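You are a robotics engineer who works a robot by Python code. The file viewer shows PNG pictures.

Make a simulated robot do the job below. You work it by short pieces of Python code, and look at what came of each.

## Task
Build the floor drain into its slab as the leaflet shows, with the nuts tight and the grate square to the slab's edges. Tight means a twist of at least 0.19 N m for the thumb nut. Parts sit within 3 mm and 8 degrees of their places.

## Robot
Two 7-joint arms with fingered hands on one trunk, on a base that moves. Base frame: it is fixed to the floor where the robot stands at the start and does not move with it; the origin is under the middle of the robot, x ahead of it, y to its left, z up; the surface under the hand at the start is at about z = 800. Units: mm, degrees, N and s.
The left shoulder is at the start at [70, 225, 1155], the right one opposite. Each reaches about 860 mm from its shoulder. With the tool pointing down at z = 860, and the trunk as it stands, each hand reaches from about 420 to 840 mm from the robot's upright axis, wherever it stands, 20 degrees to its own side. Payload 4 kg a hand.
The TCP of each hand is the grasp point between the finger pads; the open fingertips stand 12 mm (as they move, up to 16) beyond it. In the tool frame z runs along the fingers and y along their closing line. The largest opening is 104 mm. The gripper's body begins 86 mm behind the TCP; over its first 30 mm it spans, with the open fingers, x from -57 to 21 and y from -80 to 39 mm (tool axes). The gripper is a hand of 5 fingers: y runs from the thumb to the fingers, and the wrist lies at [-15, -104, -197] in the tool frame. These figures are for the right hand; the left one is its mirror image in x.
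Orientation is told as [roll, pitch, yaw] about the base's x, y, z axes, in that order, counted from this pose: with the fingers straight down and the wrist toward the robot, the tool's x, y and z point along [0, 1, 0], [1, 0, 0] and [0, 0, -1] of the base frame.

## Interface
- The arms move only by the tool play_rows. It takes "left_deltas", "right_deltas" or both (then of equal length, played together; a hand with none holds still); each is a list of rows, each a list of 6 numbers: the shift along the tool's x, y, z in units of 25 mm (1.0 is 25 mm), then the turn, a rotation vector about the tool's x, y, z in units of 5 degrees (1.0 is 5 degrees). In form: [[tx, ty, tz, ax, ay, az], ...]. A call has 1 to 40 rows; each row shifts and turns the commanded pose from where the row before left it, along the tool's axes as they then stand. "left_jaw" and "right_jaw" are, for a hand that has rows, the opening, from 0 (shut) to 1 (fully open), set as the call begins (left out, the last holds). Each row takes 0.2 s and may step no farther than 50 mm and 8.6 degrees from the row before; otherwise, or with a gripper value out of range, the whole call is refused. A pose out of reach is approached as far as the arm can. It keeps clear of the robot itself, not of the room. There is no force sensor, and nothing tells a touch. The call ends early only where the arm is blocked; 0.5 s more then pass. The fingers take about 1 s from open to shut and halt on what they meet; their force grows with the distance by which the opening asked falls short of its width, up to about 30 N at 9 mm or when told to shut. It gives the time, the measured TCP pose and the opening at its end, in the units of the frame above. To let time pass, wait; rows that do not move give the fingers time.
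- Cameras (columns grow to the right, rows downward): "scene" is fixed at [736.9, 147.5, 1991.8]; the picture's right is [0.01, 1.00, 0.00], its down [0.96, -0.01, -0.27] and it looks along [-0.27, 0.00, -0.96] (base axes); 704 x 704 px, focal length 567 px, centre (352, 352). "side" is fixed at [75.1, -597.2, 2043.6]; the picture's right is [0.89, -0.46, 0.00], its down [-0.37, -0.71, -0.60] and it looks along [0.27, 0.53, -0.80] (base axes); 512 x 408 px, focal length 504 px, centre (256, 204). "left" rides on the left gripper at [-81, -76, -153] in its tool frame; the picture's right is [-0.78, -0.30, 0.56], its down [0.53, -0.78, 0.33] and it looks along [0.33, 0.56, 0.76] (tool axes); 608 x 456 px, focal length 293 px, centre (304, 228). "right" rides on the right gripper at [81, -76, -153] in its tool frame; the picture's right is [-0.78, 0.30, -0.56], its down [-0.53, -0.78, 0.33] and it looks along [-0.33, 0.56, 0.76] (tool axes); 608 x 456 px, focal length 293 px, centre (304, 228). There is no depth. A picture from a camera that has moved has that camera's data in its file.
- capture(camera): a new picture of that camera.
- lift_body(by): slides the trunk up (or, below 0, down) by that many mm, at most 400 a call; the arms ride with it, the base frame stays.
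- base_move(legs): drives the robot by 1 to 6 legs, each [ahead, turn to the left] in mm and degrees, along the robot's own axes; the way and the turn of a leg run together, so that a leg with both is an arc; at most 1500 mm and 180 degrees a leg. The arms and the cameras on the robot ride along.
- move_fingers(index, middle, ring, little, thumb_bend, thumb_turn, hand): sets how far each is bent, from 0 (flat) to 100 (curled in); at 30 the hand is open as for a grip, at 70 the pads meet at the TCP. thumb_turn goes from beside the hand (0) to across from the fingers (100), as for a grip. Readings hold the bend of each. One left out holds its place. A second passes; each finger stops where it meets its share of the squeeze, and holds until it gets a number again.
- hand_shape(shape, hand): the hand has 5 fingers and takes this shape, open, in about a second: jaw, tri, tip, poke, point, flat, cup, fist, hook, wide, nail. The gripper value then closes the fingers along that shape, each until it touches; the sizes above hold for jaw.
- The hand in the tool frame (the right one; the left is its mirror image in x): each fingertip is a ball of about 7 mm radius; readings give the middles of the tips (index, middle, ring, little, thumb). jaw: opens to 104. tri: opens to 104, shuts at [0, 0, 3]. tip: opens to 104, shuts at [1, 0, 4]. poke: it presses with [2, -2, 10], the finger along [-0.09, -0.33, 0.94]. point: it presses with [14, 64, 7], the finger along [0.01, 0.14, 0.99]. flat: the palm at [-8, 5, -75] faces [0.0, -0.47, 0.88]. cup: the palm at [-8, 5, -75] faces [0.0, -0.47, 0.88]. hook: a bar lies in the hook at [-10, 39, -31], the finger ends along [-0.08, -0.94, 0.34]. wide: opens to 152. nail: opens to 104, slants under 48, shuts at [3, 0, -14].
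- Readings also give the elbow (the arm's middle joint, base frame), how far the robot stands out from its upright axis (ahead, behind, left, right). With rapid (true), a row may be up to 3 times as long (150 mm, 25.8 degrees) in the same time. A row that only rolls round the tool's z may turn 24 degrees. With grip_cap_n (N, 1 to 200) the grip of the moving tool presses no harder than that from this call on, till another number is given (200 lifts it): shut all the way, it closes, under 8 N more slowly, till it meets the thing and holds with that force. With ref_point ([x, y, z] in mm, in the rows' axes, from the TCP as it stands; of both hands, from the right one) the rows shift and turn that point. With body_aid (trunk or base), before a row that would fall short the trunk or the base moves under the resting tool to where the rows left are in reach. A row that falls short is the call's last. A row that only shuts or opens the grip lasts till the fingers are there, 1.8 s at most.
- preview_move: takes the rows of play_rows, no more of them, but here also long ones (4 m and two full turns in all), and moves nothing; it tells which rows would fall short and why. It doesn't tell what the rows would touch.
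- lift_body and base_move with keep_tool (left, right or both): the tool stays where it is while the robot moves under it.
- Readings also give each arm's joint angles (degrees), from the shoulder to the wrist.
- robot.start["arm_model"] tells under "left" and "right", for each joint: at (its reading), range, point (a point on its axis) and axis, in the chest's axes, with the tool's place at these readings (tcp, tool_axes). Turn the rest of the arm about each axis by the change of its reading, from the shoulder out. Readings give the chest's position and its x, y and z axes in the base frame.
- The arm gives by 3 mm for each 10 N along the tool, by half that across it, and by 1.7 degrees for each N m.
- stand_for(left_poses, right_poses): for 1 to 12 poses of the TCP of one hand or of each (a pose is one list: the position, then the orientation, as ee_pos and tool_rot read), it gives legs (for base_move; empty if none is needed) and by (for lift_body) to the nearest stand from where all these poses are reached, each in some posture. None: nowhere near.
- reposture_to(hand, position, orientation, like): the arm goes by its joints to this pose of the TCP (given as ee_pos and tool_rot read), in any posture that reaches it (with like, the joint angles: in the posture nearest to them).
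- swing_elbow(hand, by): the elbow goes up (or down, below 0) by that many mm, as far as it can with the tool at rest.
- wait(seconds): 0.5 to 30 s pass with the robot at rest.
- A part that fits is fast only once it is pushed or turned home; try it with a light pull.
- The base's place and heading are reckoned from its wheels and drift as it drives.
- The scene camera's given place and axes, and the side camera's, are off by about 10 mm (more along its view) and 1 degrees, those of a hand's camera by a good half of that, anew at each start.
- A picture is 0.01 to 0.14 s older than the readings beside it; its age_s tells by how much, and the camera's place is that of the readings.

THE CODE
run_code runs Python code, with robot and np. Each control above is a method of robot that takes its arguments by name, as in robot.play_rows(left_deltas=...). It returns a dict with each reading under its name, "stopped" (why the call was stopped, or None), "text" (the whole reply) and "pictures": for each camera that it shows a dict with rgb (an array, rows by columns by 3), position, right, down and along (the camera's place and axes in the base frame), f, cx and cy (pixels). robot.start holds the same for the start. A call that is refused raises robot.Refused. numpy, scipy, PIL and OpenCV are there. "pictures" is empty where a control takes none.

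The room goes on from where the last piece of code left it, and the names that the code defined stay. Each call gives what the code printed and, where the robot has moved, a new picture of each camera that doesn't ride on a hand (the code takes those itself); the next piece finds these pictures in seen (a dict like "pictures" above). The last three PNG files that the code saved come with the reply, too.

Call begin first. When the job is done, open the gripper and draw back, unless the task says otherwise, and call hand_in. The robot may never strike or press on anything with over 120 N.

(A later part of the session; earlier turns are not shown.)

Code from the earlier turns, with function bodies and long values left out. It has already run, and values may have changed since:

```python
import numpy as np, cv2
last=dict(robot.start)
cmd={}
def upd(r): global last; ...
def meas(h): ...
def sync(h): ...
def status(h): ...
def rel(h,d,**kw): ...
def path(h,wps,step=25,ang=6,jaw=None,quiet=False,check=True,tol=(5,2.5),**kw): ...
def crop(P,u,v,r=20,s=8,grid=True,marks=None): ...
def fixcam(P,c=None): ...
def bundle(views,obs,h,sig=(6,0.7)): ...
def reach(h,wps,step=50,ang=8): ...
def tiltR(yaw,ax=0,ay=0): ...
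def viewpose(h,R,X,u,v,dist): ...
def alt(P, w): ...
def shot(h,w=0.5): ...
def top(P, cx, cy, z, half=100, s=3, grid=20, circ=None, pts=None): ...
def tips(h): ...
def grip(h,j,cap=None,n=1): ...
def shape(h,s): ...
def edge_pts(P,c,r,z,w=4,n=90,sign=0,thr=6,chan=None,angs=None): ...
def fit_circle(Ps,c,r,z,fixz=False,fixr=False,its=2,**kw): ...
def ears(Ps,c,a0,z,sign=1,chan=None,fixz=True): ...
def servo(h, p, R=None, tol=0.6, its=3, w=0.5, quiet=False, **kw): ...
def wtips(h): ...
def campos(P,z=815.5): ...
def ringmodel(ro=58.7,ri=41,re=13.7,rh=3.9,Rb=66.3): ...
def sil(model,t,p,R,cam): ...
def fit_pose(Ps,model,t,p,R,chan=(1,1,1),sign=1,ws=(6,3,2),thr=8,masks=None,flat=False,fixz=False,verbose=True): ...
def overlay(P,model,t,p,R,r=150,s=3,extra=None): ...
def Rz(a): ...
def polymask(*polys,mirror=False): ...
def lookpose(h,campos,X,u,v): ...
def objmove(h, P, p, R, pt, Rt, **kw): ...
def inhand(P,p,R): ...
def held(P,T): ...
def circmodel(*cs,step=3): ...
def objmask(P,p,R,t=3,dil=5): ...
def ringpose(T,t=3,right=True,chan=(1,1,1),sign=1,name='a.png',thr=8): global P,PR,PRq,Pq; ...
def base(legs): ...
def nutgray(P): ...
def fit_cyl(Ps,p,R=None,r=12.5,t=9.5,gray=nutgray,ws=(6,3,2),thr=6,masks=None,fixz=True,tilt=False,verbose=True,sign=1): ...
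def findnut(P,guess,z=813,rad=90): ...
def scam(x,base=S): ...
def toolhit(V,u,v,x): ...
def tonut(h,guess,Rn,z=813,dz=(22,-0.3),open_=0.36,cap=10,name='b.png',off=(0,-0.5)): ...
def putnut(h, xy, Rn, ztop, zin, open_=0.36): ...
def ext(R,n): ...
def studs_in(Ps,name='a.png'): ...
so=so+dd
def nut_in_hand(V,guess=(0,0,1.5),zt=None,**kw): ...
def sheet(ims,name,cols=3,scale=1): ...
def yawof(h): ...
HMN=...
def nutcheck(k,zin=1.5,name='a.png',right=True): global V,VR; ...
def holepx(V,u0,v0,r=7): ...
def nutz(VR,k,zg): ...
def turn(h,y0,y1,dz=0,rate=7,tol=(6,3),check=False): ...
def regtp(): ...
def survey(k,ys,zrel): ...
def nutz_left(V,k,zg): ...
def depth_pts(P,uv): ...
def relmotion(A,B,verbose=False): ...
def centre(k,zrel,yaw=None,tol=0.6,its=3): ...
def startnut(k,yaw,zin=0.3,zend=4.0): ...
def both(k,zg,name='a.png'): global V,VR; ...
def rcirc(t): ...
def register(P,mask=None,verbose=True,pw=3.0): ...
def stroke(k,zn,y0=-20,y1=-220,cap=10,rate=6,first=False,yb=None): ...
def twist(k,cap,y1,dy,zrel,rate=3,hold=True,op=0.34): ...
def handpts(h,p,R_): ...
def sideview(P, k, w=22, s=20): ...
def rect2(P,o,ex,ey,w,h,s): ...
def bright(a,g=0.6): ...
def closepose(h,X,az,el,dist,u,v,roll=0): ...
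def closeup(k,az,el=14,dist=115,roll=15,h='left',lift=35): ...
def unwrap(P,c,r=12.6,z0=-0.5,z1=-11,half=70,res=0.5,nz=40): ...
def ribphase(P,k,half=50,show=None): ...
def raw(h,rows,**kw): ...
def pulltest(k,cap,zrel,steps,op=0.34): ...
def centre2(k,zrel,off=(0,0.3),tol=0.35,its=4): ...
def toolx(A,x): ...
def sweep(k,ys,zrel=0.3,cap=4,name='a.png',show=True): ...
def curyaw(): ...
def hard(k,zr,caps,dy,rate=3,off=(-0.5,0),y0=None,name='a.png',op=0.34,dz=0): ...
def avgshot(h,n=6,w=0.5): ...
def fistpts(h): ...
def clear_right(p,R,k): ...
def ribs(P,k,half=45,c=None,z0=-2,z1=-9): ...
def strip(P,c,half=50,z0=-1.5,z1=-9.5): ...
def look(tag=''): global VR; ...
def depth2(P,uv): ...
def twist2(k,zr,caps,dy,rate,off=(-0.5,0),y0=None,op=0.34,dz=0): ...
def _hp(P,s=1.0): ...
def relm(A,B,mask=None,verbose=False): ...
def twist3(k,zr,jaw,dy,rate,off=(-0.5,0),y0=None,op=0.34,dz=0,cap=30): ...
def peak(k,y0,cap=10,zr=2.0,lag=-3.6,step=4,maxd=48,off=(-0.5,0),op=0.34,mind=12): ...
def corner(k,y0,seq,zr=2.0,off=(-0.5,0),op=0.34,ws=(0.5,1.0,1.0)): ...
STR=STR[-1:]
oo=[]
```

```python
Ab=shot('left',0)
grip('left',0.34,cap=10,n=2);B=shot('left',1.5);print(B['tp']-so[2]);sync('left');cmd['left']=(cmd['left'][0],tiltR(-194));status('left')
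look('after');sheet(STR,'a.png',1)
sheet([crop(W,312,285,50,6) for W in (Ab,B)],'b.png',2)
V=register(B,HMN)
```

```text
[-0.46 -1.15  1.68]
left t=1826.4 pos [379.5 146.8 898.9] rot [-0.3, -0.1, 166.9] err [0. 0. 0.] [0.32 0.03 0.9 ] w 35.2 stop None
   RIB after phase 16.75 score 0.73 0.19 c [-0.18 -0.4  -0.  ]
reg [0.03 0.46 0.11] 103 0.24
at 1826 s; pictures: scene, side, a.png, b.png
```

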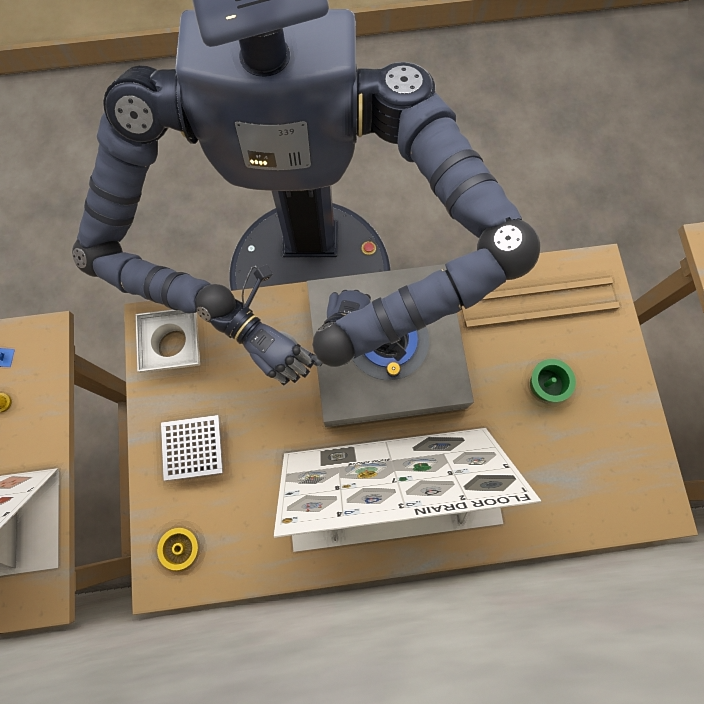

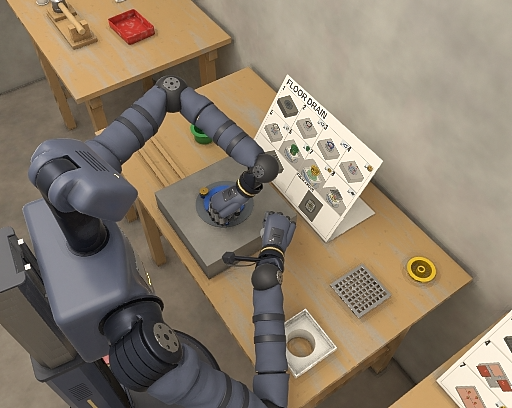

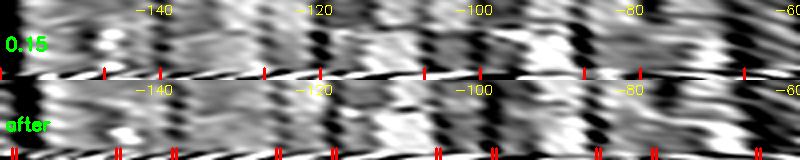

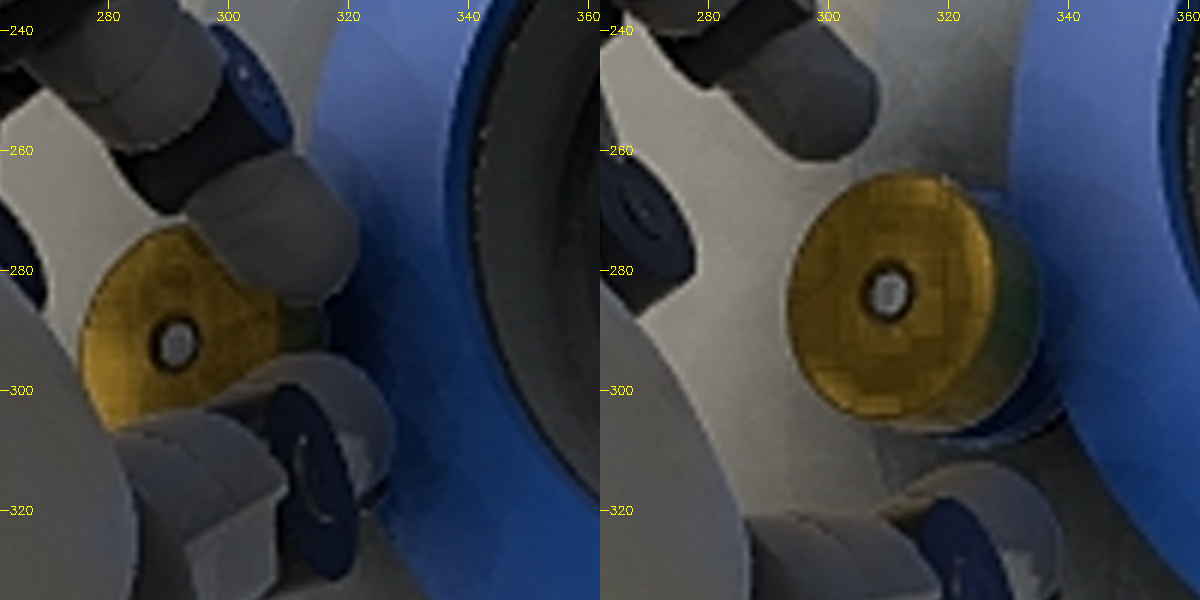

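```python
def corner2(k,y0,y1,jaw=0.15,cap=20,zr=2.0,off=(-0.5,0),op=0.34,ws=(0.5,1.0,1.0),rate=4,verbose=True):
    if abs(curyaw()-y0)>0.1: turn('left',curyaw(),y0,rate=8)
    V=centre2(k,zr,off=off,tol=0.5,its=3)
    grip('left',0.20,cap=cap);grip('left',jaw)
    t0=np.array(last['left_fingertips'])
    try:
        if abs(t0[0,0])<4: turn('left',y0,y1,rate=rate,tol=(6,4))
        As=[shot('left',w) for w in ws]
    except RuntimeError as e:
        grip('left',op,n=2);upd(robot.wait(seconds=1));sync('left');cmd['left']=(cmd['left'][0],tiltR(y1));print('released early');return [0],None
    grip('left',op,n=2);B=shot('left',2.0);xs=[relm(B,W) for W in As]
    T=[round(float(x[5]/1.7),2) for x in xs]
    print('y',y0,y1,'jaw',jaw,t0[[0,4]].tolist(),As[-1]['tips'][[0,4]].tolist(),'\n   held-free',toolx(B,xs[-1]),'Nm',T)
    return T,As[-1]
STR=STR[-1:];oo=[]
for y0,y1,j in ((-168,-182,0.15),(-168,-187,0.15),(-168,-192,0.15)):
    T,A=corner2(2,y0,y1,j);look('%.2f'%(T[-1]))
    if A is None: break
    oo.append(A)
sheet(STR,'a.png',1)
sheet([crop(W,312,285,40,6) for W in oo],'b.png',3)
```

```text
y -168 -182 jaw 0.15 [[-11.5, 14.8, 3.6], [-1.4, -15.1, 2.6]] [[-0.8, 14.3, 2.5], [-1.2, -15.2, 1.9]] 
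   held-free [-7.03  0.16  0.72 -0.14 -0.62  0.04] Nm [-0.1, -0.02, -0.03]
   RIB -0.03 phase 16.25 score 0.71 0.16 c [-0.09 -0.33 -0.  ]
y -168 -187 jaw 0.15 [[-1.8, 16.0, 3.9], [-0.7, -17.0, 3.4]] [[-0.2, 16.9, 4.4], [-1.6, -16.0, 3.0]] 
   held-free [ 2.58  0.41 -0.34 -0.02  0.28  0.07] Nm [-0.03, -0.05, -0.04]
   RIB -0.04 phase 15.75 score 0.63 0.25 c [-0.18 -0.13 -0.  ]
y -168 -192 jaw 0.15 [[0.4, 15.0, 4.0], [-1.3, -18.5, 2.3]] [[-0.5, 15.2, 4.0], [0.6, -17.0, 2.2]] 
   held-free [ 0.59  1.05 -0.03 -0.09  0.02  0.09] Nm [-0.04, -0.06, -0.05]
   RIB -0.05 phase 15.25 score 0.63 0.23 c [-0.16 -0.18 -0.  ]
at 1865 s; pictures: scene, side, a.png, b.png
```

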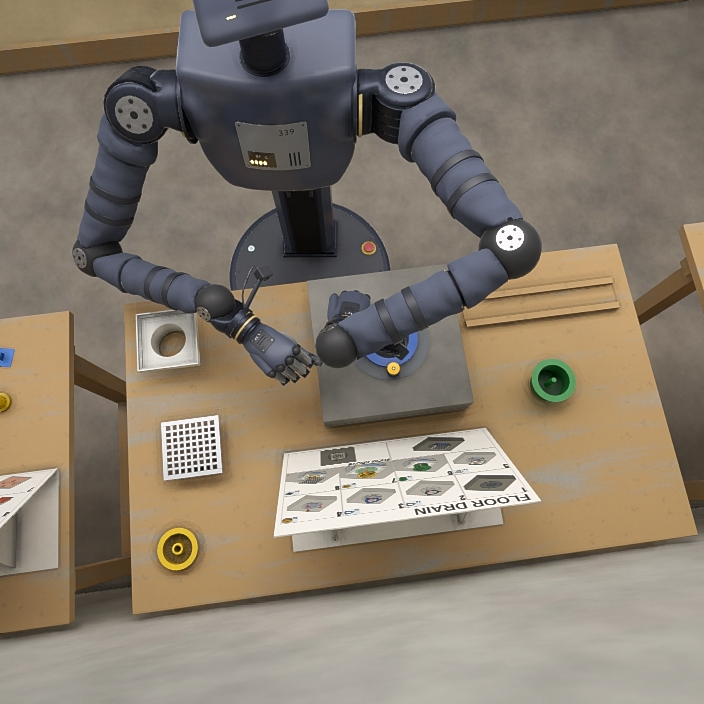

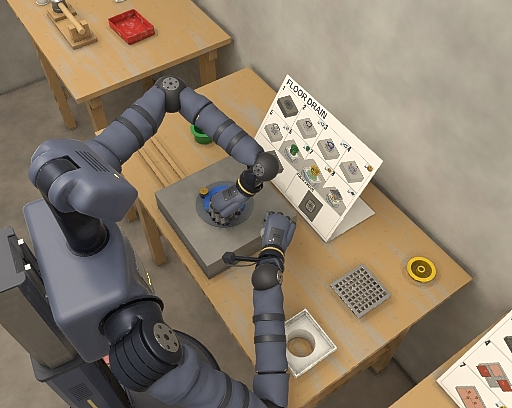

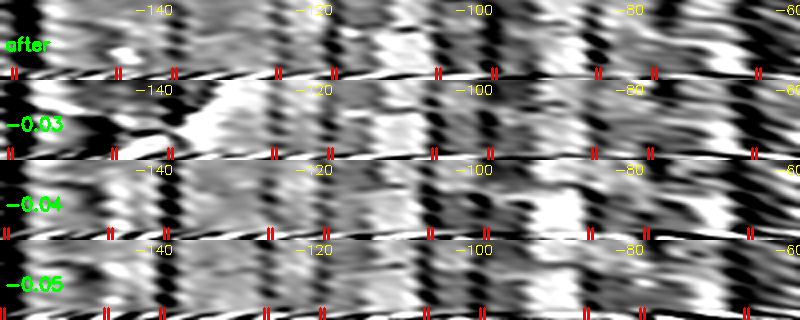

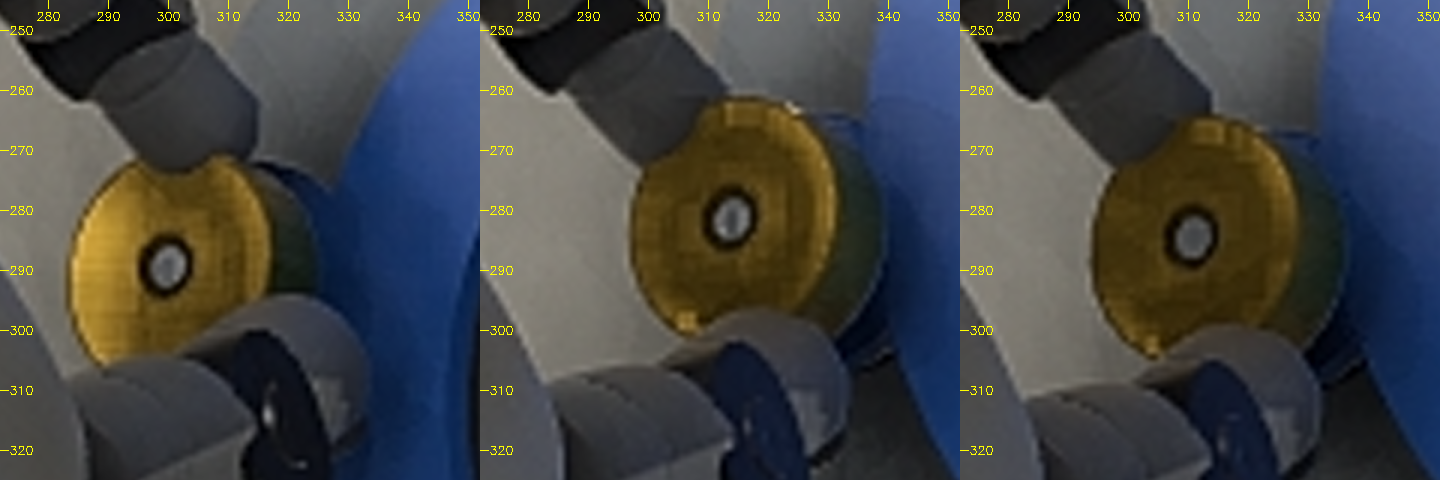

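```python
def scan(k,y0,y1,cap=10,zr=2.0,step=4,off=(-0.5,0),op=0.34):
    if abs(curyaw()-y0)>0.1: turn('left',curyaw(),y0,rate=8)
    V=centre2(k,zr,off=off,tol=0.5,its=3);grip('left',0,cap=4)
    if cap>4: grip('left',0,cap=cap)
    y=y0;out=[]
    while y>y1:
        try: turn('left',y,y-step,rate=step,tol=(8,4))
        except RuntimeError as e:
            y-=step;break
        y-=step
        A=register(shot('left',0),HMN,verbose=False);t=A['tips'][[0,4]];n=A['tR'].T@(so[k]-A['tp'])
        out.append((y,n[0],t[0,0],t[1,0],t[0,1]-t[1,1]))
        if abs(n[0])>5.5: break
    grip('left',op,n=2);upd(robot.wait(seconds=0.5));p=meas('left')[0];cmd['left']=(p,tiltR(y))
    out=np.array(out)
    for nm,c in zip(('yaw','nut x','index','thumb','width'),out.T): print('%6s'%nm,' '.join('%5.1f'%a if nm!='yaw' else '%5d'%a for a in c))
    return out
STR=STR[-1:]
s1=scan(2,-160,-232);look('scan')
s2=scan(2,-160,-232);look('scan')
sheet(STR,'a.png',1)
```

```text
yaw  -164  -168  -172  -176  -180  -184  -188  -192  -196  -200  -204  -208  -212  -216  -220  -224  -228  -232
 nut x  -1.0  -1.4  -1.6  -1.8  -3.3  -3.7  -4.2  -4.8  -5.2  -1.0  -1.3  -1.5  -1.8  -1.7  -1.4  -2.6  -3.1  -3.8
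 index  -1.5  -1.1   0.0  -0.1  -0.1  -0.1  -0.1  -0.1  -0.1  -0.1  -0.1  -0.1  -0.1  -0.1  -0.1  -0.1  -0.1  -0.1
 thumb  -0.6  -1.8  -3.1  -3.1   2.5   0.7   0.1  -1.2  -1.2   2.5   0.9  -0.8  -1.1  -1.1  -1.1   0.8   0.8   1.8
 width  32.0  33.5  33.2  33.7  31.0  32.5  32.6  32.9  32.9  33.8  33.5  33.5  33.9  33.9  33.9  31.9  31.9  33.2
   RIB scan phase 15.0 score 0.66 0.2 c [-0.1 -0.1 -0. ]
   yaw  -164  -168  -172  -176  -180  -184  -188  -192  -196  -200  -204  -208  -212  -216  -220  -224  -228  -232
 nut x  -1.3  -1.5  -1.6  -2.2  -3.4  -4.0  -4.2  -4.8  -5.2  -4.1  -1.2  -1.6  -1.1  -1.2  -1.3  -2.4  -2.7  -3.3
 index  -1.2  -0.2  -0.2  -0.2  -0.2  -0.2  -0.2  -0.2  -0.2  -0.1  -0.1  -0.4  -0.4  -0.4  -0.1  -0.4  -0.4  -0.4
 thumb  -0.2  -2.3  -2.3  -2.3   1.7   0.0   0.0  -0.8  -0.8  -0.8   0.8  -0.6  -1.4  -1.4  -1.9   1.5   1.2   0.0
 width  33.5  33.2  33.2  33.2  32.4  32.1  32.1  31.9  31.9  32.4  32.9  32.2  32.8  32.8  32.8  32.5  31.2  31.6
   RIB scan phase 14.75 score 0.52 0.29 c [-0.08 -0.07 -0.  ]
at 1906 s; pictures: scene, side, a.png
```

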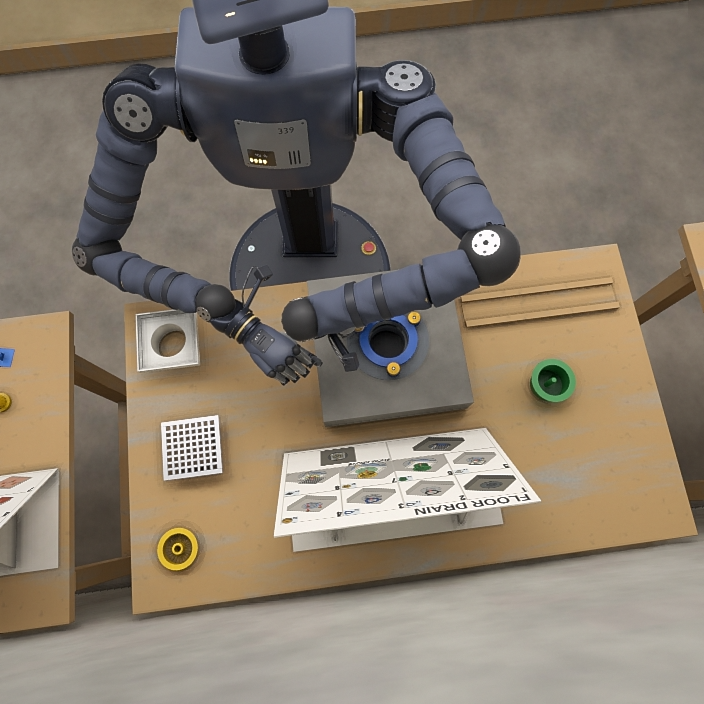

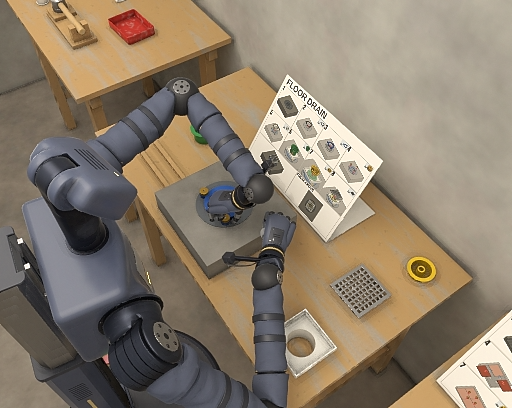

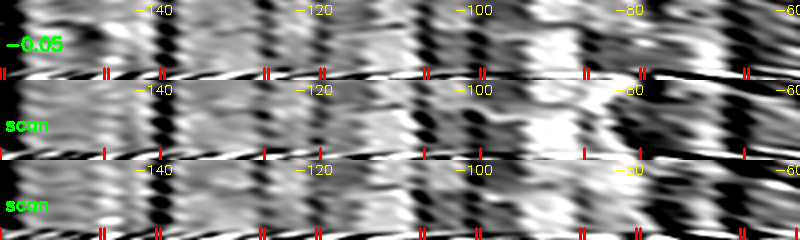

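```python
def corner3(k,y0,y1,cap=10,jaw=0.12,zr=2.0,off=(-0.5,0),op=0.34,ws=(0.5,1.0,1.0),rate=4):
    if abs(curyaw()-y0)>0.1: turn('left',curyaw(),y0,rate=8)
    V=centre2(k,zr,off=off,tol=0.4,its=4);n0=V['tR'].T@(so[k]-V['tp'])
    grip('left',jaw,cap=4);grip('left',jaw,cap=cap)
    t0=np.array(last['left_fingertips'])
    try:
        if abs(t0[0,0])>4: raise RuntimeError('kick')
        turn('left',y0,y1,rate=rate,tol=(7,4))
        As=[shot('left',w) for w in ws]
    except RuntimeError as e:
        yy=curyaw();grip('left',op,n=2);upd(robot.wait(seconds=1));sync('left');cmd['left']=(cmd['left'][0],tiltR(y0 if 'kick' in str(e) else y1));print('released early',e);return [0],None
    grip('left',op,n=2);B=shot('left',2.0);xs=[relm(B,W) for W in As]
    T=[round(float(x[5]/1.7),2) for x in xs]
    print('y',y0,y1,'cap',cap,'nut',n0.round(1),'tips',As[-1]['tips'][[0,4],:2].tolist(),'held-free',toolx(B,xs[-1]),'Nm',T)
    return T,As[-1]
STR=STR[-1:];oo=[]
for y0,y1,cap,off in ((-152,-170,10,-0.5),(-152,-174,10,-0.5),(-152,-174,10,0.7),(-152,-178,10,0.7)):
    T,A=corner3(2,y0,y1,cap,off=(off,0));look('%.2f'%(T[-1]))
    if A is None: break
    oo.append(A)
sheet(STR,'a.png',1)
```

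```text
y -152 -170 cap 10 nut [-1.  -1.   1.5] tips [[-0.9, 16.8], [-2.1, -16.4]] held-free [ 0.12  0.14 -0.07 -0.   -0.02 -0.34] Nm [0.11, 0.17, 0.2]
   RIB 0.20 phase 14.5 score 0.69 0.2 c [-0.17 -0.1  -0.  ]
y -152 -174 cap 10 nut [-0.4 -0.3  1.3] tips [[0.6, 15.7], [-1.6, -17.7]] held-free [ 0.32  0.23 -0.06 -0.03 -0.01 -0.39] Nm [0.13, 0.21, 0.23]
   RIB 0.23 phase 14.5 score 0.58 0.24 c [-0.15 -0.1  -0.  ]
y -152 -174 cap 10 nut [1.4 0.8 3. ] tips [[-0.7, 16.8], [-1.2, -16.3]] held-free [ 0.13  0.14  0.02 -0.02 -0.02 -0.39] Nm [0.15, 0.23, 0.23]
   RIB 0.23 phase 14.5 score 0.68 0.25 c [-0.24 -0.05 -0.  ]
y -152 -178 cap 10 nut [ 0.3 -0.9  1.7] tips [[-0.3, 16.5], [-1.3, -16.0]] held-free [-3.12  0.52 -0.12 -0.06 -0.35 -0.26] Nm [0.22, 0.16, 0.15]
   RIB 0.15 phase 14.0 score 0.61 0.27 c [-0.14 -0.1  -0.  ]
at 1974 s; pictures: scene, side, a.png
```

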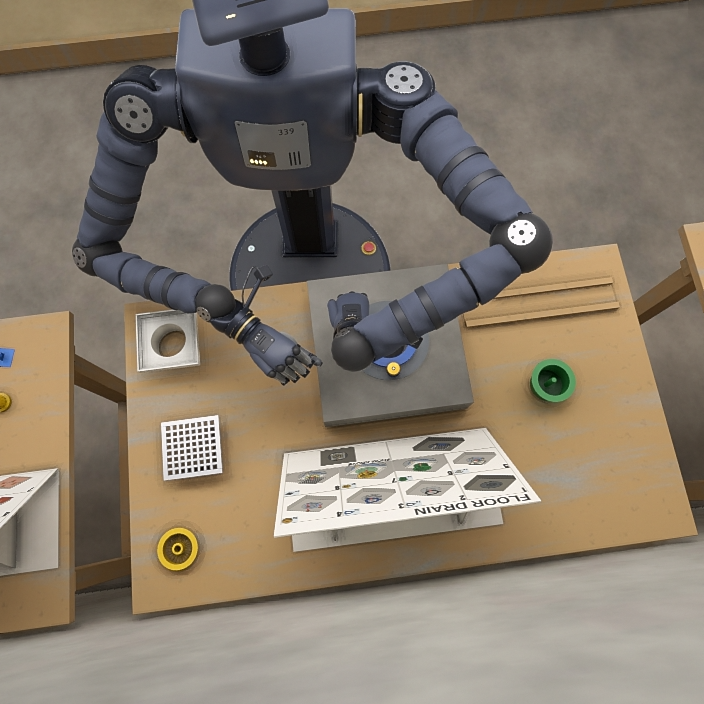

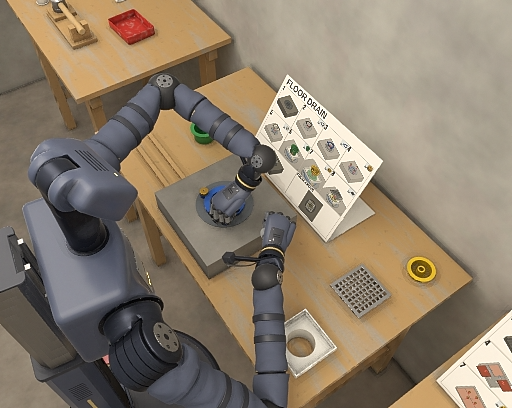

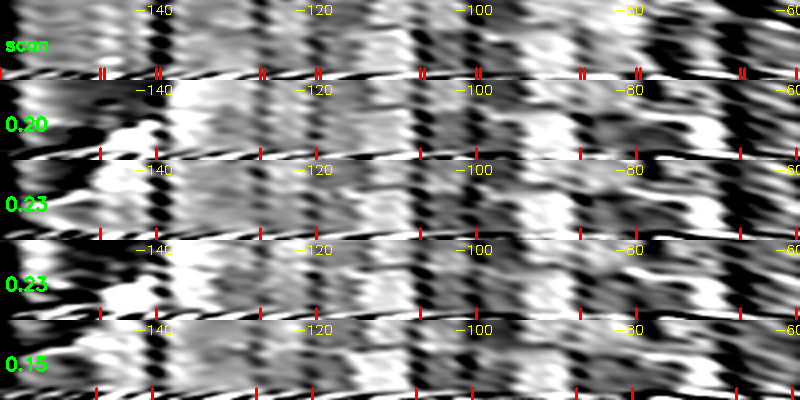

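```python
STR=STR[-1:];oo=[]
for y0,y1,cap,off in ((-153,-174,12,-0.5),):
    T,A=corner3(2,y0,y1,cap,off=(off,0),ws=(0.5,1,1.5,2));look('%.2f'%(T[-1]))
sheet(STR,'a.png',1)
```

```text
y -153 -174 cap 12 nut [-0.8 -0.5  2.5] tips [[-1.1, 17.7], [-2.3, -15.6]] held-free [ 0.12  0.23 -0.09 -0.05 -0.02 -0.39] Nm [0.13, 0.23, 0.23, 0.23]
   RIB 0.23 phase 14.5 score 0.65 0.26 c [-0.25 -0.01 -0.  ]
at 1993 s; pictures: scene, side, a.png
```

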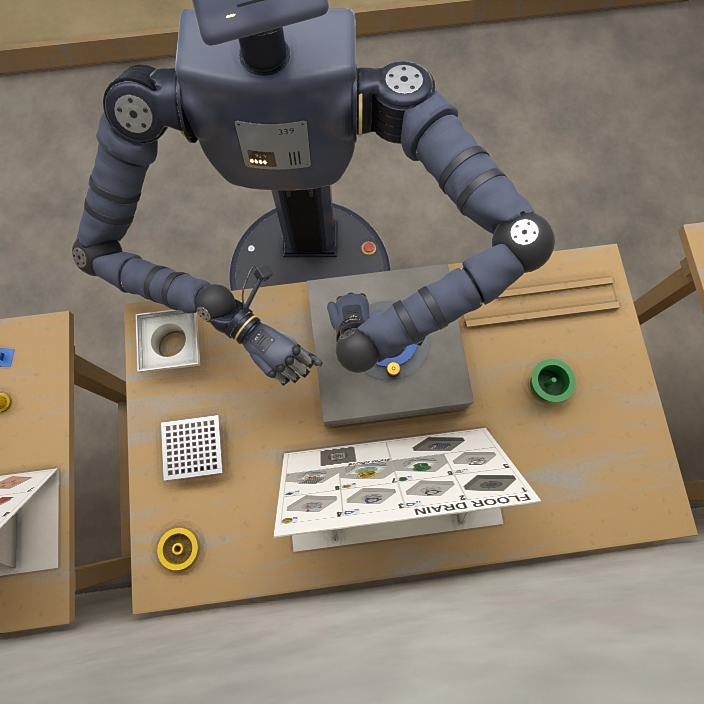

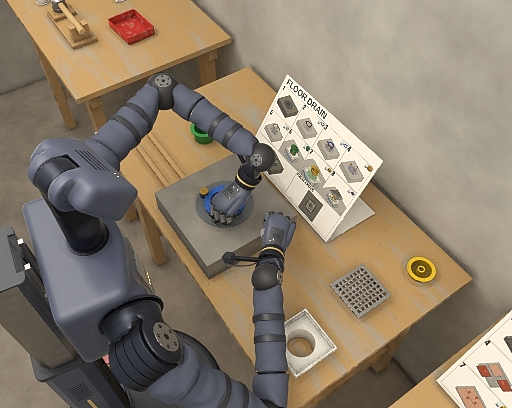

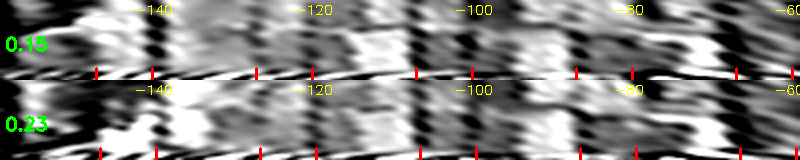

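```python
rel('right',[0,-70,30],step=15,quiet=True)
R_=cmd['left'][1];rel('left',[0,0,18],quiet=True)
rel('left',R_@np.array([22.5,-25.5,0]),step=10,quiet=True);rel('left',[0,0,-18],step=6,quiet=True)
V=centre2(2,2.0,off=(-22,25.5),tol=0.6);F=shot('left',2.0);print(F['tips'][[0,4]]);ims=[F]
tot=0
for s in (2,1.5,1.5,1,1,1):
    rel('left',R_@np.array([-s,0,0]),quiet=True,check=False,tol=(7,3));tot+=s
    A=shot('left',2.0);x=toolx(F,relm(F,A));d=tot+x[0];ims.append(A)
    print(tot,x,'force %.1f N'%(d/0.15),'expected twist %.2f'%(-1.7*d/0.15*0.0255),A['tips'][0])
    if d>2.6: break
rel('left',R_@np.array([tot,0,0]),quiet=True,check=False,tol=(7,3));A=shot('left',2);print('back',toolx(F,relm(F,A)))
sheet([crop(W,320,265,45,4) for W in ims],'a.png',4)
```

```text
[[  0.3  24.7   4. ]
 [  0.7 -25.9   3.6]]
2 [-1.99  0.51  0.09 -0.01 -0.04 -0.05] force 0.1 N expected twist -0.00 [ 0.3 24.7  4. ]
3.5 [-3.93  0.1  -0.76 -0.01 -0.07 -0.09] force -2.9 N expected twist 0.12 [ 0.3 24.7  4. ]
5.0 [-5.4   0.96 -0.17 -0.02 -0.05 -0.21] force -2.7 N expected twist 0.12 [ 0.3 24.7  4. ]
6.0 [-5.39  0.93 -0.15 -0.02 -0.04 -0.22] force 4.1 N expected twist -0.18 [ 0.3 24.7  4. ]
7.0 [-5.89  1.34 -0.25  0.02  0.01 -0.31] force 7.4 N expected twist -0.32 [ 0.3 24.7  4. ]
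8.0 [-6.23  0.93 -0.45  0.02  0.07 -0.39] force 11.8 N expected twist -0.51 [ 0.3 24.7  4. ]
back [-0.68  1.62 -0.03 -0.01 -0.06 -0.03]
at 2021 s; pictures: scene, side, a.png
```

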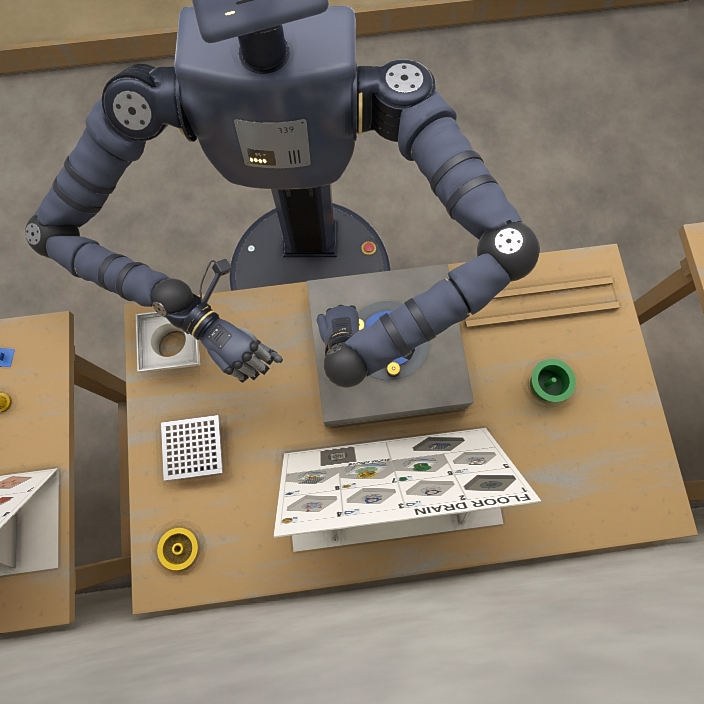

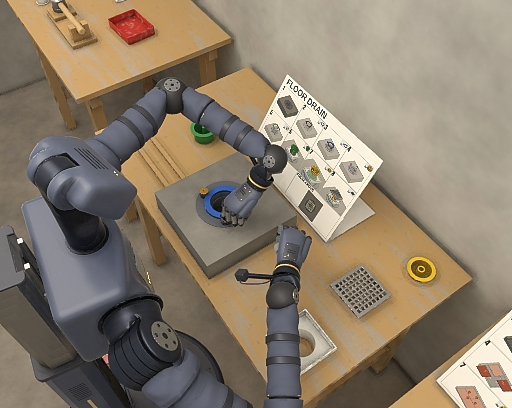

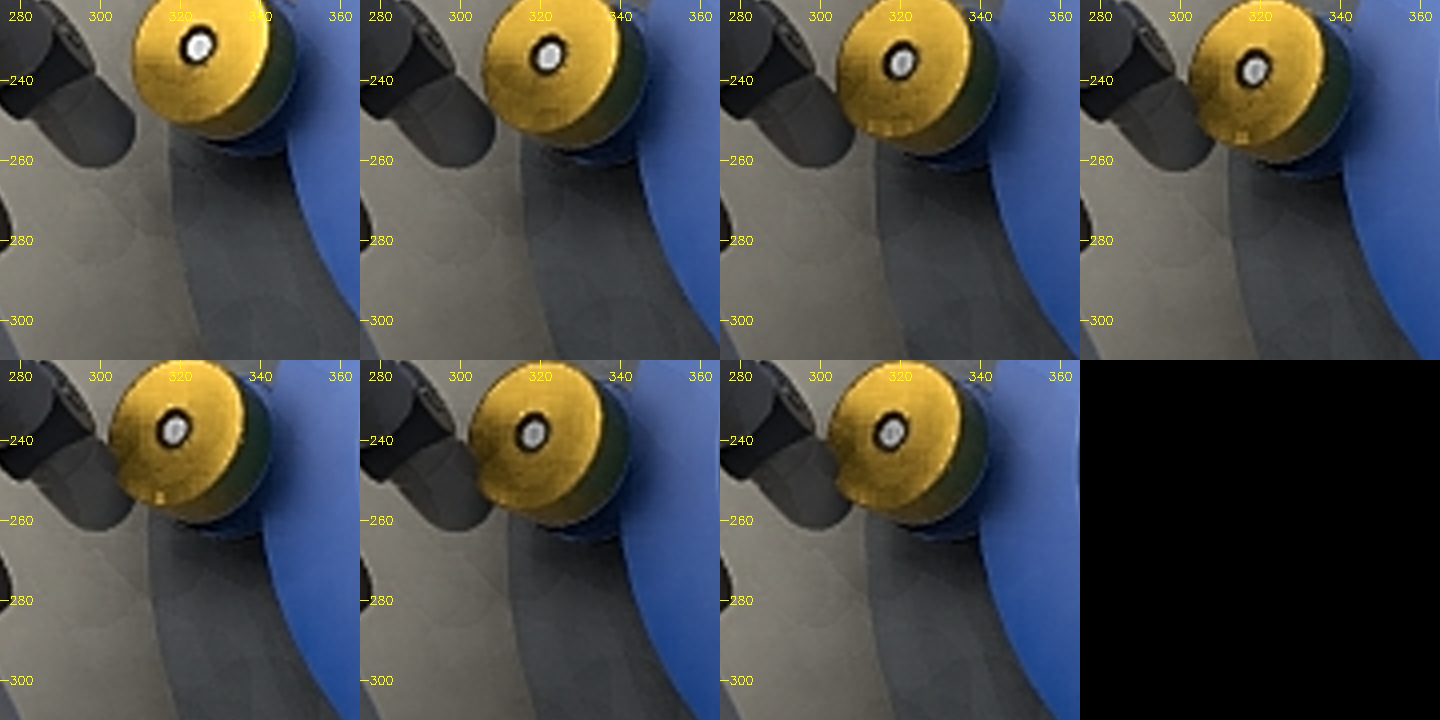

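```python
rel('right',[-10,-50,10],step=15,quiet=True)
def scan(k,y0,y1,cap=10,zr=2.0,step=4,off=(-0.5,0),op=0.34,jaw=0.12):
    if abs(curyaw()-y0)>0.1: turn('left',curyaw(),y0,rate=8)
    V=centre2(k,zr,off=off,tol=0.5,its=3);grip('left',jaw,cap=4)
    if cap>4: grip('left',jaw,cap=cap)
    y=y0;out=[]
    while y>y1:
        try: turn('left',y,y-step,rate=step,tol=(8,4))
        except RuntimeError as e:
            y-=step;break
        y-=step
        A=register(shot('left',0),HMN,verbose=False);t=A['tips'][[0,4]];n=A['tR'].T@(so[k]-A['tp'])
        out.append((y,n[0],n[2],t[0,0],t[1,0],t[0,1]-t[1,1]))
        if abs(n[0])>5.5: break
    grip('left',op,n=2);upd(robot.wait(seconds=1));p=meas('left')[0];cmd['left']=(p,tiltR(y))
    out=np.array(out)
    for nm,c in zip(('yaw','nut x','z','index','thumb','width'),out.T): print('%6s'%nm,' '.join('%5.1f'%a if nm!='yaw' else '%5d'%a for a in c))
    return out
def gostud(k,yaw):
    path('left',[(cmd['left'][0]+[0,0,30],None)],step=10,quiet=True)
    y=curyaw();n=int(np.ceil(abs(yaw-y)/8))+1;p0=cmd['left'][0];p1=so[k]+[0,0,32]
    path('left',[(p0+(p1-p0)*(i+1)/n,tiltR(y+(yaw-y)*(i+1)/n)) for i in range(n)],step=20,ang=8.2,quiet=True)
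    V=centre2(k,25,tol=1.0,its=2);rel('left',[0,0,-22],step=6,quiet=True)
gostud(1,-70)
s=scan(1,-70,-190)
V=regtp();print(nutz_left(V,1,1));sheet([crop(V,312,285,45,6)],'a.png',1)
```

```text
yaw   -74   -78   -82   -86   -90   -94   -98  -102  -106  -110  -114  -118  -122  -126  -130  -134  -138  -142  -146  -150  -154  -158  -162  -166  -170  -174  -178  -182  -186  -190
 nut x  -0.5  -0.6  -0.2  -0.6  -0.1   0.1   0.2  -0.2  -0.3  -0.4  -0.4  -0.6  -0.3  -0.4  -0.2  -0.1  -0.4  -0.1  -0.3   0.4   0.2  -2.3  -2.6  -2.9  -3.6  -3.9  -3.4  -1.3  -1.1  -1.1
     z   1.8   1.9   2.2   1.9   2.2   1.7   2.1   2.4   2.1   1.7   1.9   1.7   2.0   1.8   2.0   2.1   2.1   3.0   2.6   3.0   2.6   2.3   2.6   2.2   2.2   2.5   3.0   3.0   3.2   2.8
 index  -0.8  -0.8  -1.4  -1.4  -1.6  -1.3  -1.4  -1.4  -1.4  -1.4  -1.4  -1.1  -0.1  -0.1  -0.1   0.2   0.2  -1.6  -1.4  -1.6  -1.6  -0.4  -0.4  -0.4  -0.4  -0.4   0.0  -1.6  -1.6  -1.6
 thumb  -0.6  -0.9  -0.9  -1.9  -2.6  -1.4  -0.5   0.2   0.2   0.4   0.4   0.4  -1.1  -1.1  -1.1  -1.5  -0.7  -0.7  -1.2  -1.2  -1.2   4.3   2.9   2.6  -0.3  -0.3  -0.9   0.7  -1.1  -1.1
 width  35.2  35.0  33.0  32.8  32.7  34.2  32.9  34.2  34.2  32.3  32.3  32.4  34.3  34.3  34.3  34.4  33.5  34.7  33.0  33.6  33.6  30.8  31.6  31.2  31.6  31.9  33.6  32.9  32.8  32.8
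(np.float64(0.96), 0.14)
at 2058 s; pictures: scene, side, a.png
```

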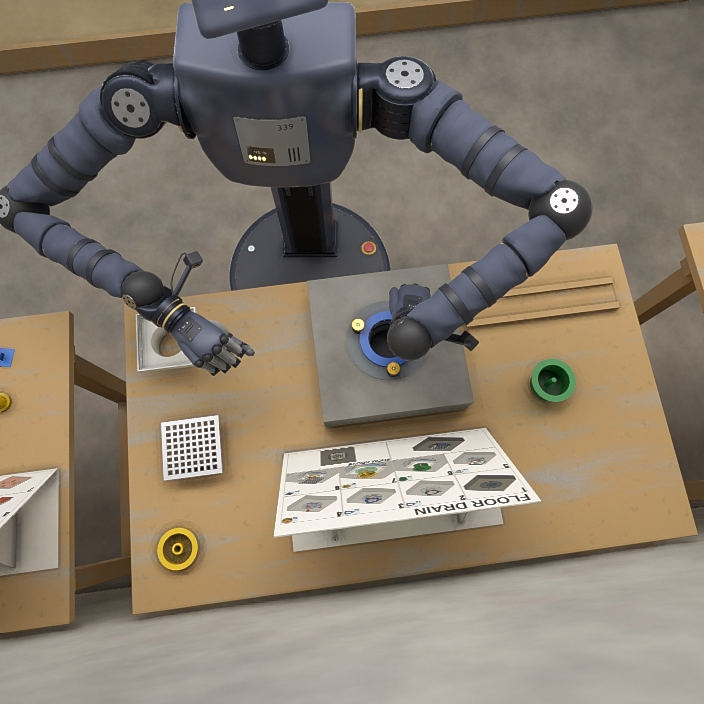

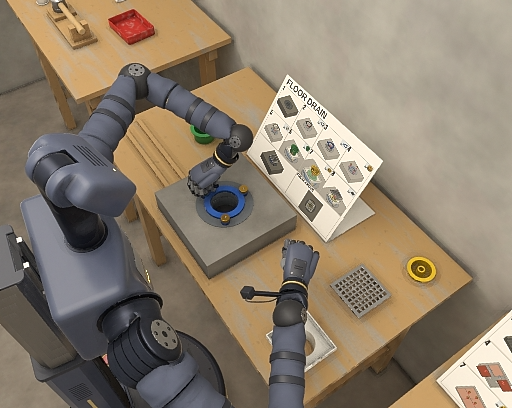

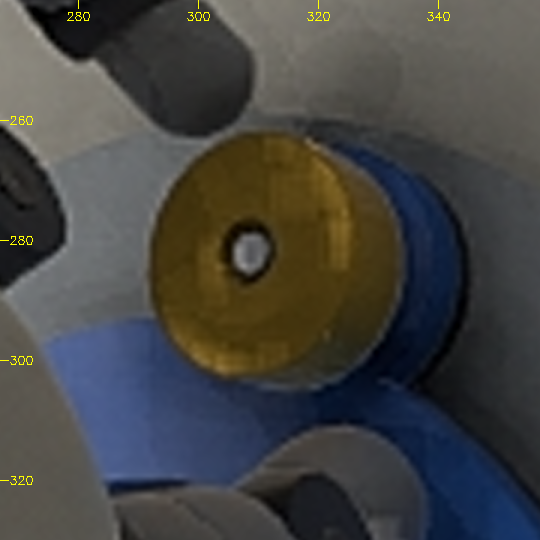

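```python
s=scan(1,-85,-189)
s=scan(1,-85,-189)
```

```text
yaw   -89   -93   -97  -101  -105  -109  -113  -117  -121  -125  -129  -133  -137  -141  -145  -149  -153  -157  -161  -165  -169  -173  -177  -181  -185  -189
 nut x  -0.9  -1.1  -1.4  -0.9  -1.3  -0.8  -1.0  -0.3  -0.4  -0.3  -2.2  -3.0  -3.7  -3.8  -4.4  -5.2  -4.5  -0.7  -1.0  -0.6  -0.1  -0.8  -2.4  -2.6  -3.1  -3.6
     z   2.4   1.8   1.3   1.6   1.5   1.6   1.5   2.3   2.0   2.1   1.5   1.9   1.9   2.8   2.4   2.1   2.3   3.0   3.0   3.1   3.1   2.7   2.5   2.6   2.4   3.2
 index  -0.1  -0.1  -0.1   0.2   0.2   0.2   0.2   0.2   0.2   0.2   0.3   0.3   0.3   0.4   0.4   0.4   0.4   0.4   0.4   0.4   0.4   0.4   0.4   0.4   0.4   0.4
 thumb  -1.3  -1.3  -2.9  -3.0  -3.4  -2.0  -2.0  -2.0  -2.0  -2.0   4.7   2.9   2.6   0.5   0.0  -1.8  -1.8   1.0  -0.8  -0.8  -0.8  -0.8   1.9   0.8   0.1   0.1
 width  34.3  34.3  33.5  33.5  33.1  33.0  33.0  33.0  33.0  33.0  29.0  30.8  29.9  32.0  31.9  32.0  32.0  32.9  31.7  31.7  31.7  31.7  32.5  32.0  31.7  31.7
   yaw   -89   -93   -97  -101  -105  -109  -113  -117  -121  -125  -129  -133  -137  -141  -145  -149  -153
 nut x  -1.0  -1.5  -1.4  -0.7  -0.7  -0.5  -1.0  -0.9  -1.3  -0.6  -2.5  -3.8  -3.7  -4.4  -4.6  -5.3  -5.6
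     z   2.1   2.1   1.9   2.5   1.5   1.5   1.3   1.9   1.4   2.0   1.9   2.3   2.6   2.7   3.1   2.8   2.5
 index  -1.4  -1.4  -1.4  -1.4  -1.1  -0.3  -0.8  -0.8  -0.8  -0.3   0.0  -1.4  -0.3  -0.3  -0.2  -0.2  -0.2
 thumb   0.0  -1.6  -1.6  -2.4  -0.5  -0.5  -1.9  -2.5  -2.1  -2.1   4.3   4.0   3.0   1.3   0.2  -1.2  -1.2
 width  34.0  33.9  33.9  33.8  34.0  33.4  33.5  33.8  33.4  33.9  31.1  30.5  31.1  29.9  30.4  30.3  30.3
at 2109 s; pictures: scene, side
```

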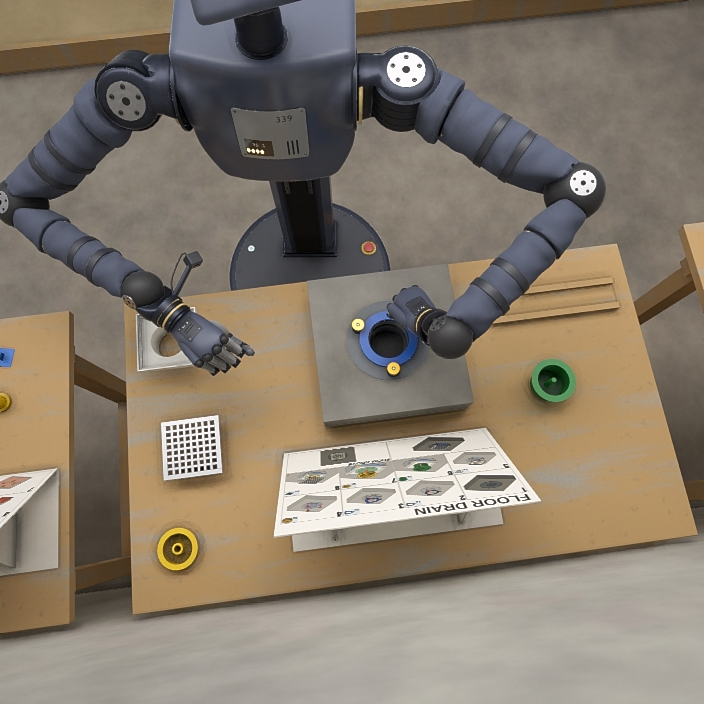

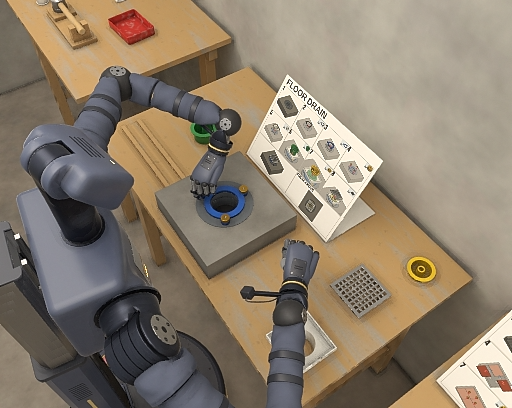

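```python
for y0,y1 in ((-103,-120),(-103,-123)):
    T,A=corner3(1,y0,y1,10,ws=(0.5,1,1.5))
s=scan(1,-107,-139)
```

```text
y -103 -120 cap 10 nut [-0.1 -0.6  1.9] tips [[0.7, 16.8], [-0.7, -16.8]] held-free [-0.03  0.43 -0.21 -0.03  0.02 -0.28] Nm [0.11, 0.15, 0.17]
y -103 -123 cap 10 nut [-0.6  0.2  2. ] tips [[-0.2, 16.3], [-1.8, -17.1]] held-free [-0.09 -0.1   0.07 -0.01  0.01 -0.3 ] Nm [0.13, 0.18, 0.18]
   yaw  -111  -115  -119  -123  -127  -131  -135  -139
 nut x  -0.6  -0.6  -0.8  -1.3  -1.7  -1.2  -1.1  -1.9
     z   2.3   2.2   2.8   1.9   1.8   2.3   2.8   3.6
 index   0.6   0.6   0.6   0.6   0.6   0.6  -0.2  -1.6
 thumb  -0.9  -2.2  -1.7  -3.4  -4.0  -4.0  -4.0   2.6
 width  33.1  32.0  31.8  31.9  32.5  32.5  33.6  32.8
at 2158 s; pictures: scene, side
```

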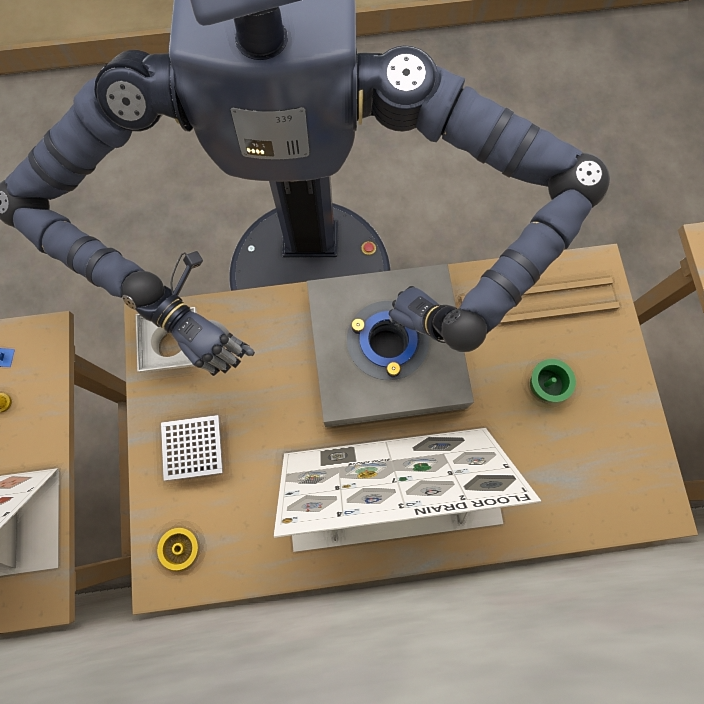

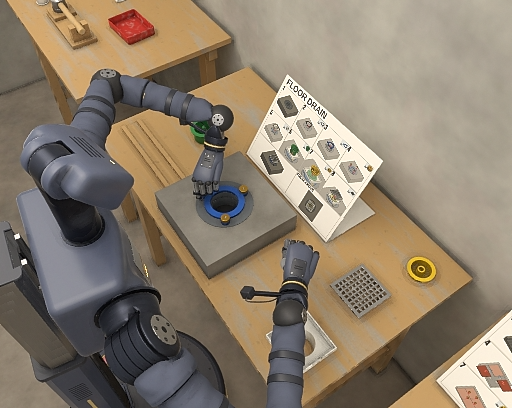

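```python
def nudge(k,y0,maxd=52,cap=10,zr=2.0,step=3,off=(-0.5,0),jaw=0.12,op=0.34):
    if abs(curyaw()-y0)>0.1: turn('left',curyaw(),y0,rate=8)
    V=centre2(k,zr,off=off,tol=0.5,its=3);grip('left',jaw,cap=4);grip('left',jaw,cap=cap)
    y=y0;th=[];yj=None
    while y>y0-maxd:
        try: turn('left',y,y-step,rate=step,tol=(7,4))
        except RuntimeError as e:
            y-=step;print('off');break
        y-=step;upd(robot.wait(seconds=0.5));t=np.array(last['left_fingertips']);th.append(float(t[4,0]))
        if len(th)>2 and th[-1]-min(th[-3:])>3.0 and th[-1]>0.8: yj=y;break
        if t[0,0]<-4: print('index slipped');yj=y;break
    grip('left',op,n=2);upd(robot.wait(seconds=1));cmd['left']=(meas('left')[0],tiltR(y))
    print('from',y0,'slip at',yj,th);return yj if yj is not None else y
yj=-138
for i in range(5):
    yj=nudge(1,yj+22)
    if yj<-185: yj+=90
```

```text
from -116 slip at -134 [-1.2, -1.2, -1.2, -1.7, -0.4, 4.9]
from -112 slip at -133 [0.3, -0.3, -2.2, -2.2, -2.2, -2.2, 6.3]
from -111 slip at -138 [-0.5, -0.8, -1.0, -2.2, -1.3, -1.5, -1.9, -1.9, 5.0]
from -116 slip at -134 [-1.2, -1.2, -1.2, -2.2, -2.2, 4.3]
from -112 slip at -136 [0.0, -0.8, -0.8, -0.8, -1.6, -1.6, -1.6, 5.4]
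at 2238 s; pictures: scene, side
```

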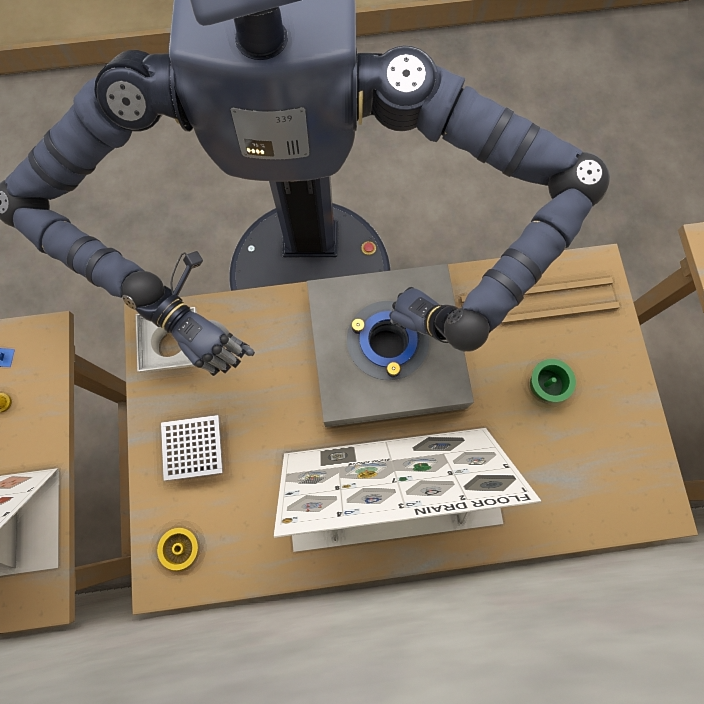

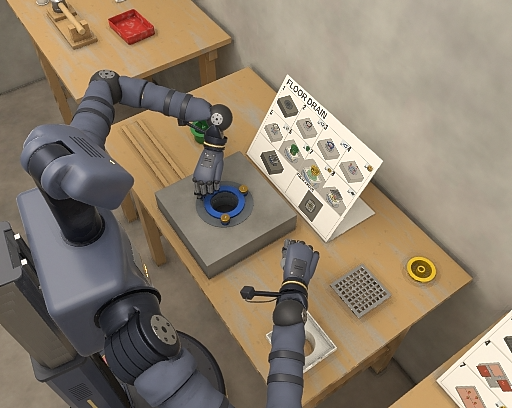

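```python
for y0,y1,cap,off in ((-107,-127,10,-0.5),(-107,-129,12,0.0),(-107,-130,12,0.5)):
    T,A=corner3(1,y0,y1,cap,off=(off,0),ws=(0.5,1,1.5))
```

```text
y -107 -127 cap 10 nut [-0.4  0.4  3.7] tips [[-1.4, 16.3], [0.4, -16.8]] held-free [-0.14 -0.14 -0.02 -0.02  0.01 -0.31] Nm [0.1, 0.15, 0.18]
y -107 -129 cap 12 nut [0.7 0.5 1.9] tips [[-2.5, 16.3], [-0.7, -16.7]] held-free [ 0.21  0.32  0.1  -0.04  0.02 -0.38] Nm [0.15, 0.18, 0.22]
y -107 -130 cap 12 nut [-0.2 -0.5  1.2] tips [[-0.7, 15.9], [-0.8, -17.5]] held-free [-0.14 -0.03 -0.07 -0.    0.   -0.35] Nm [0.15, 0.19, 0.21]
at 2291 s; pictures: scene, side
```

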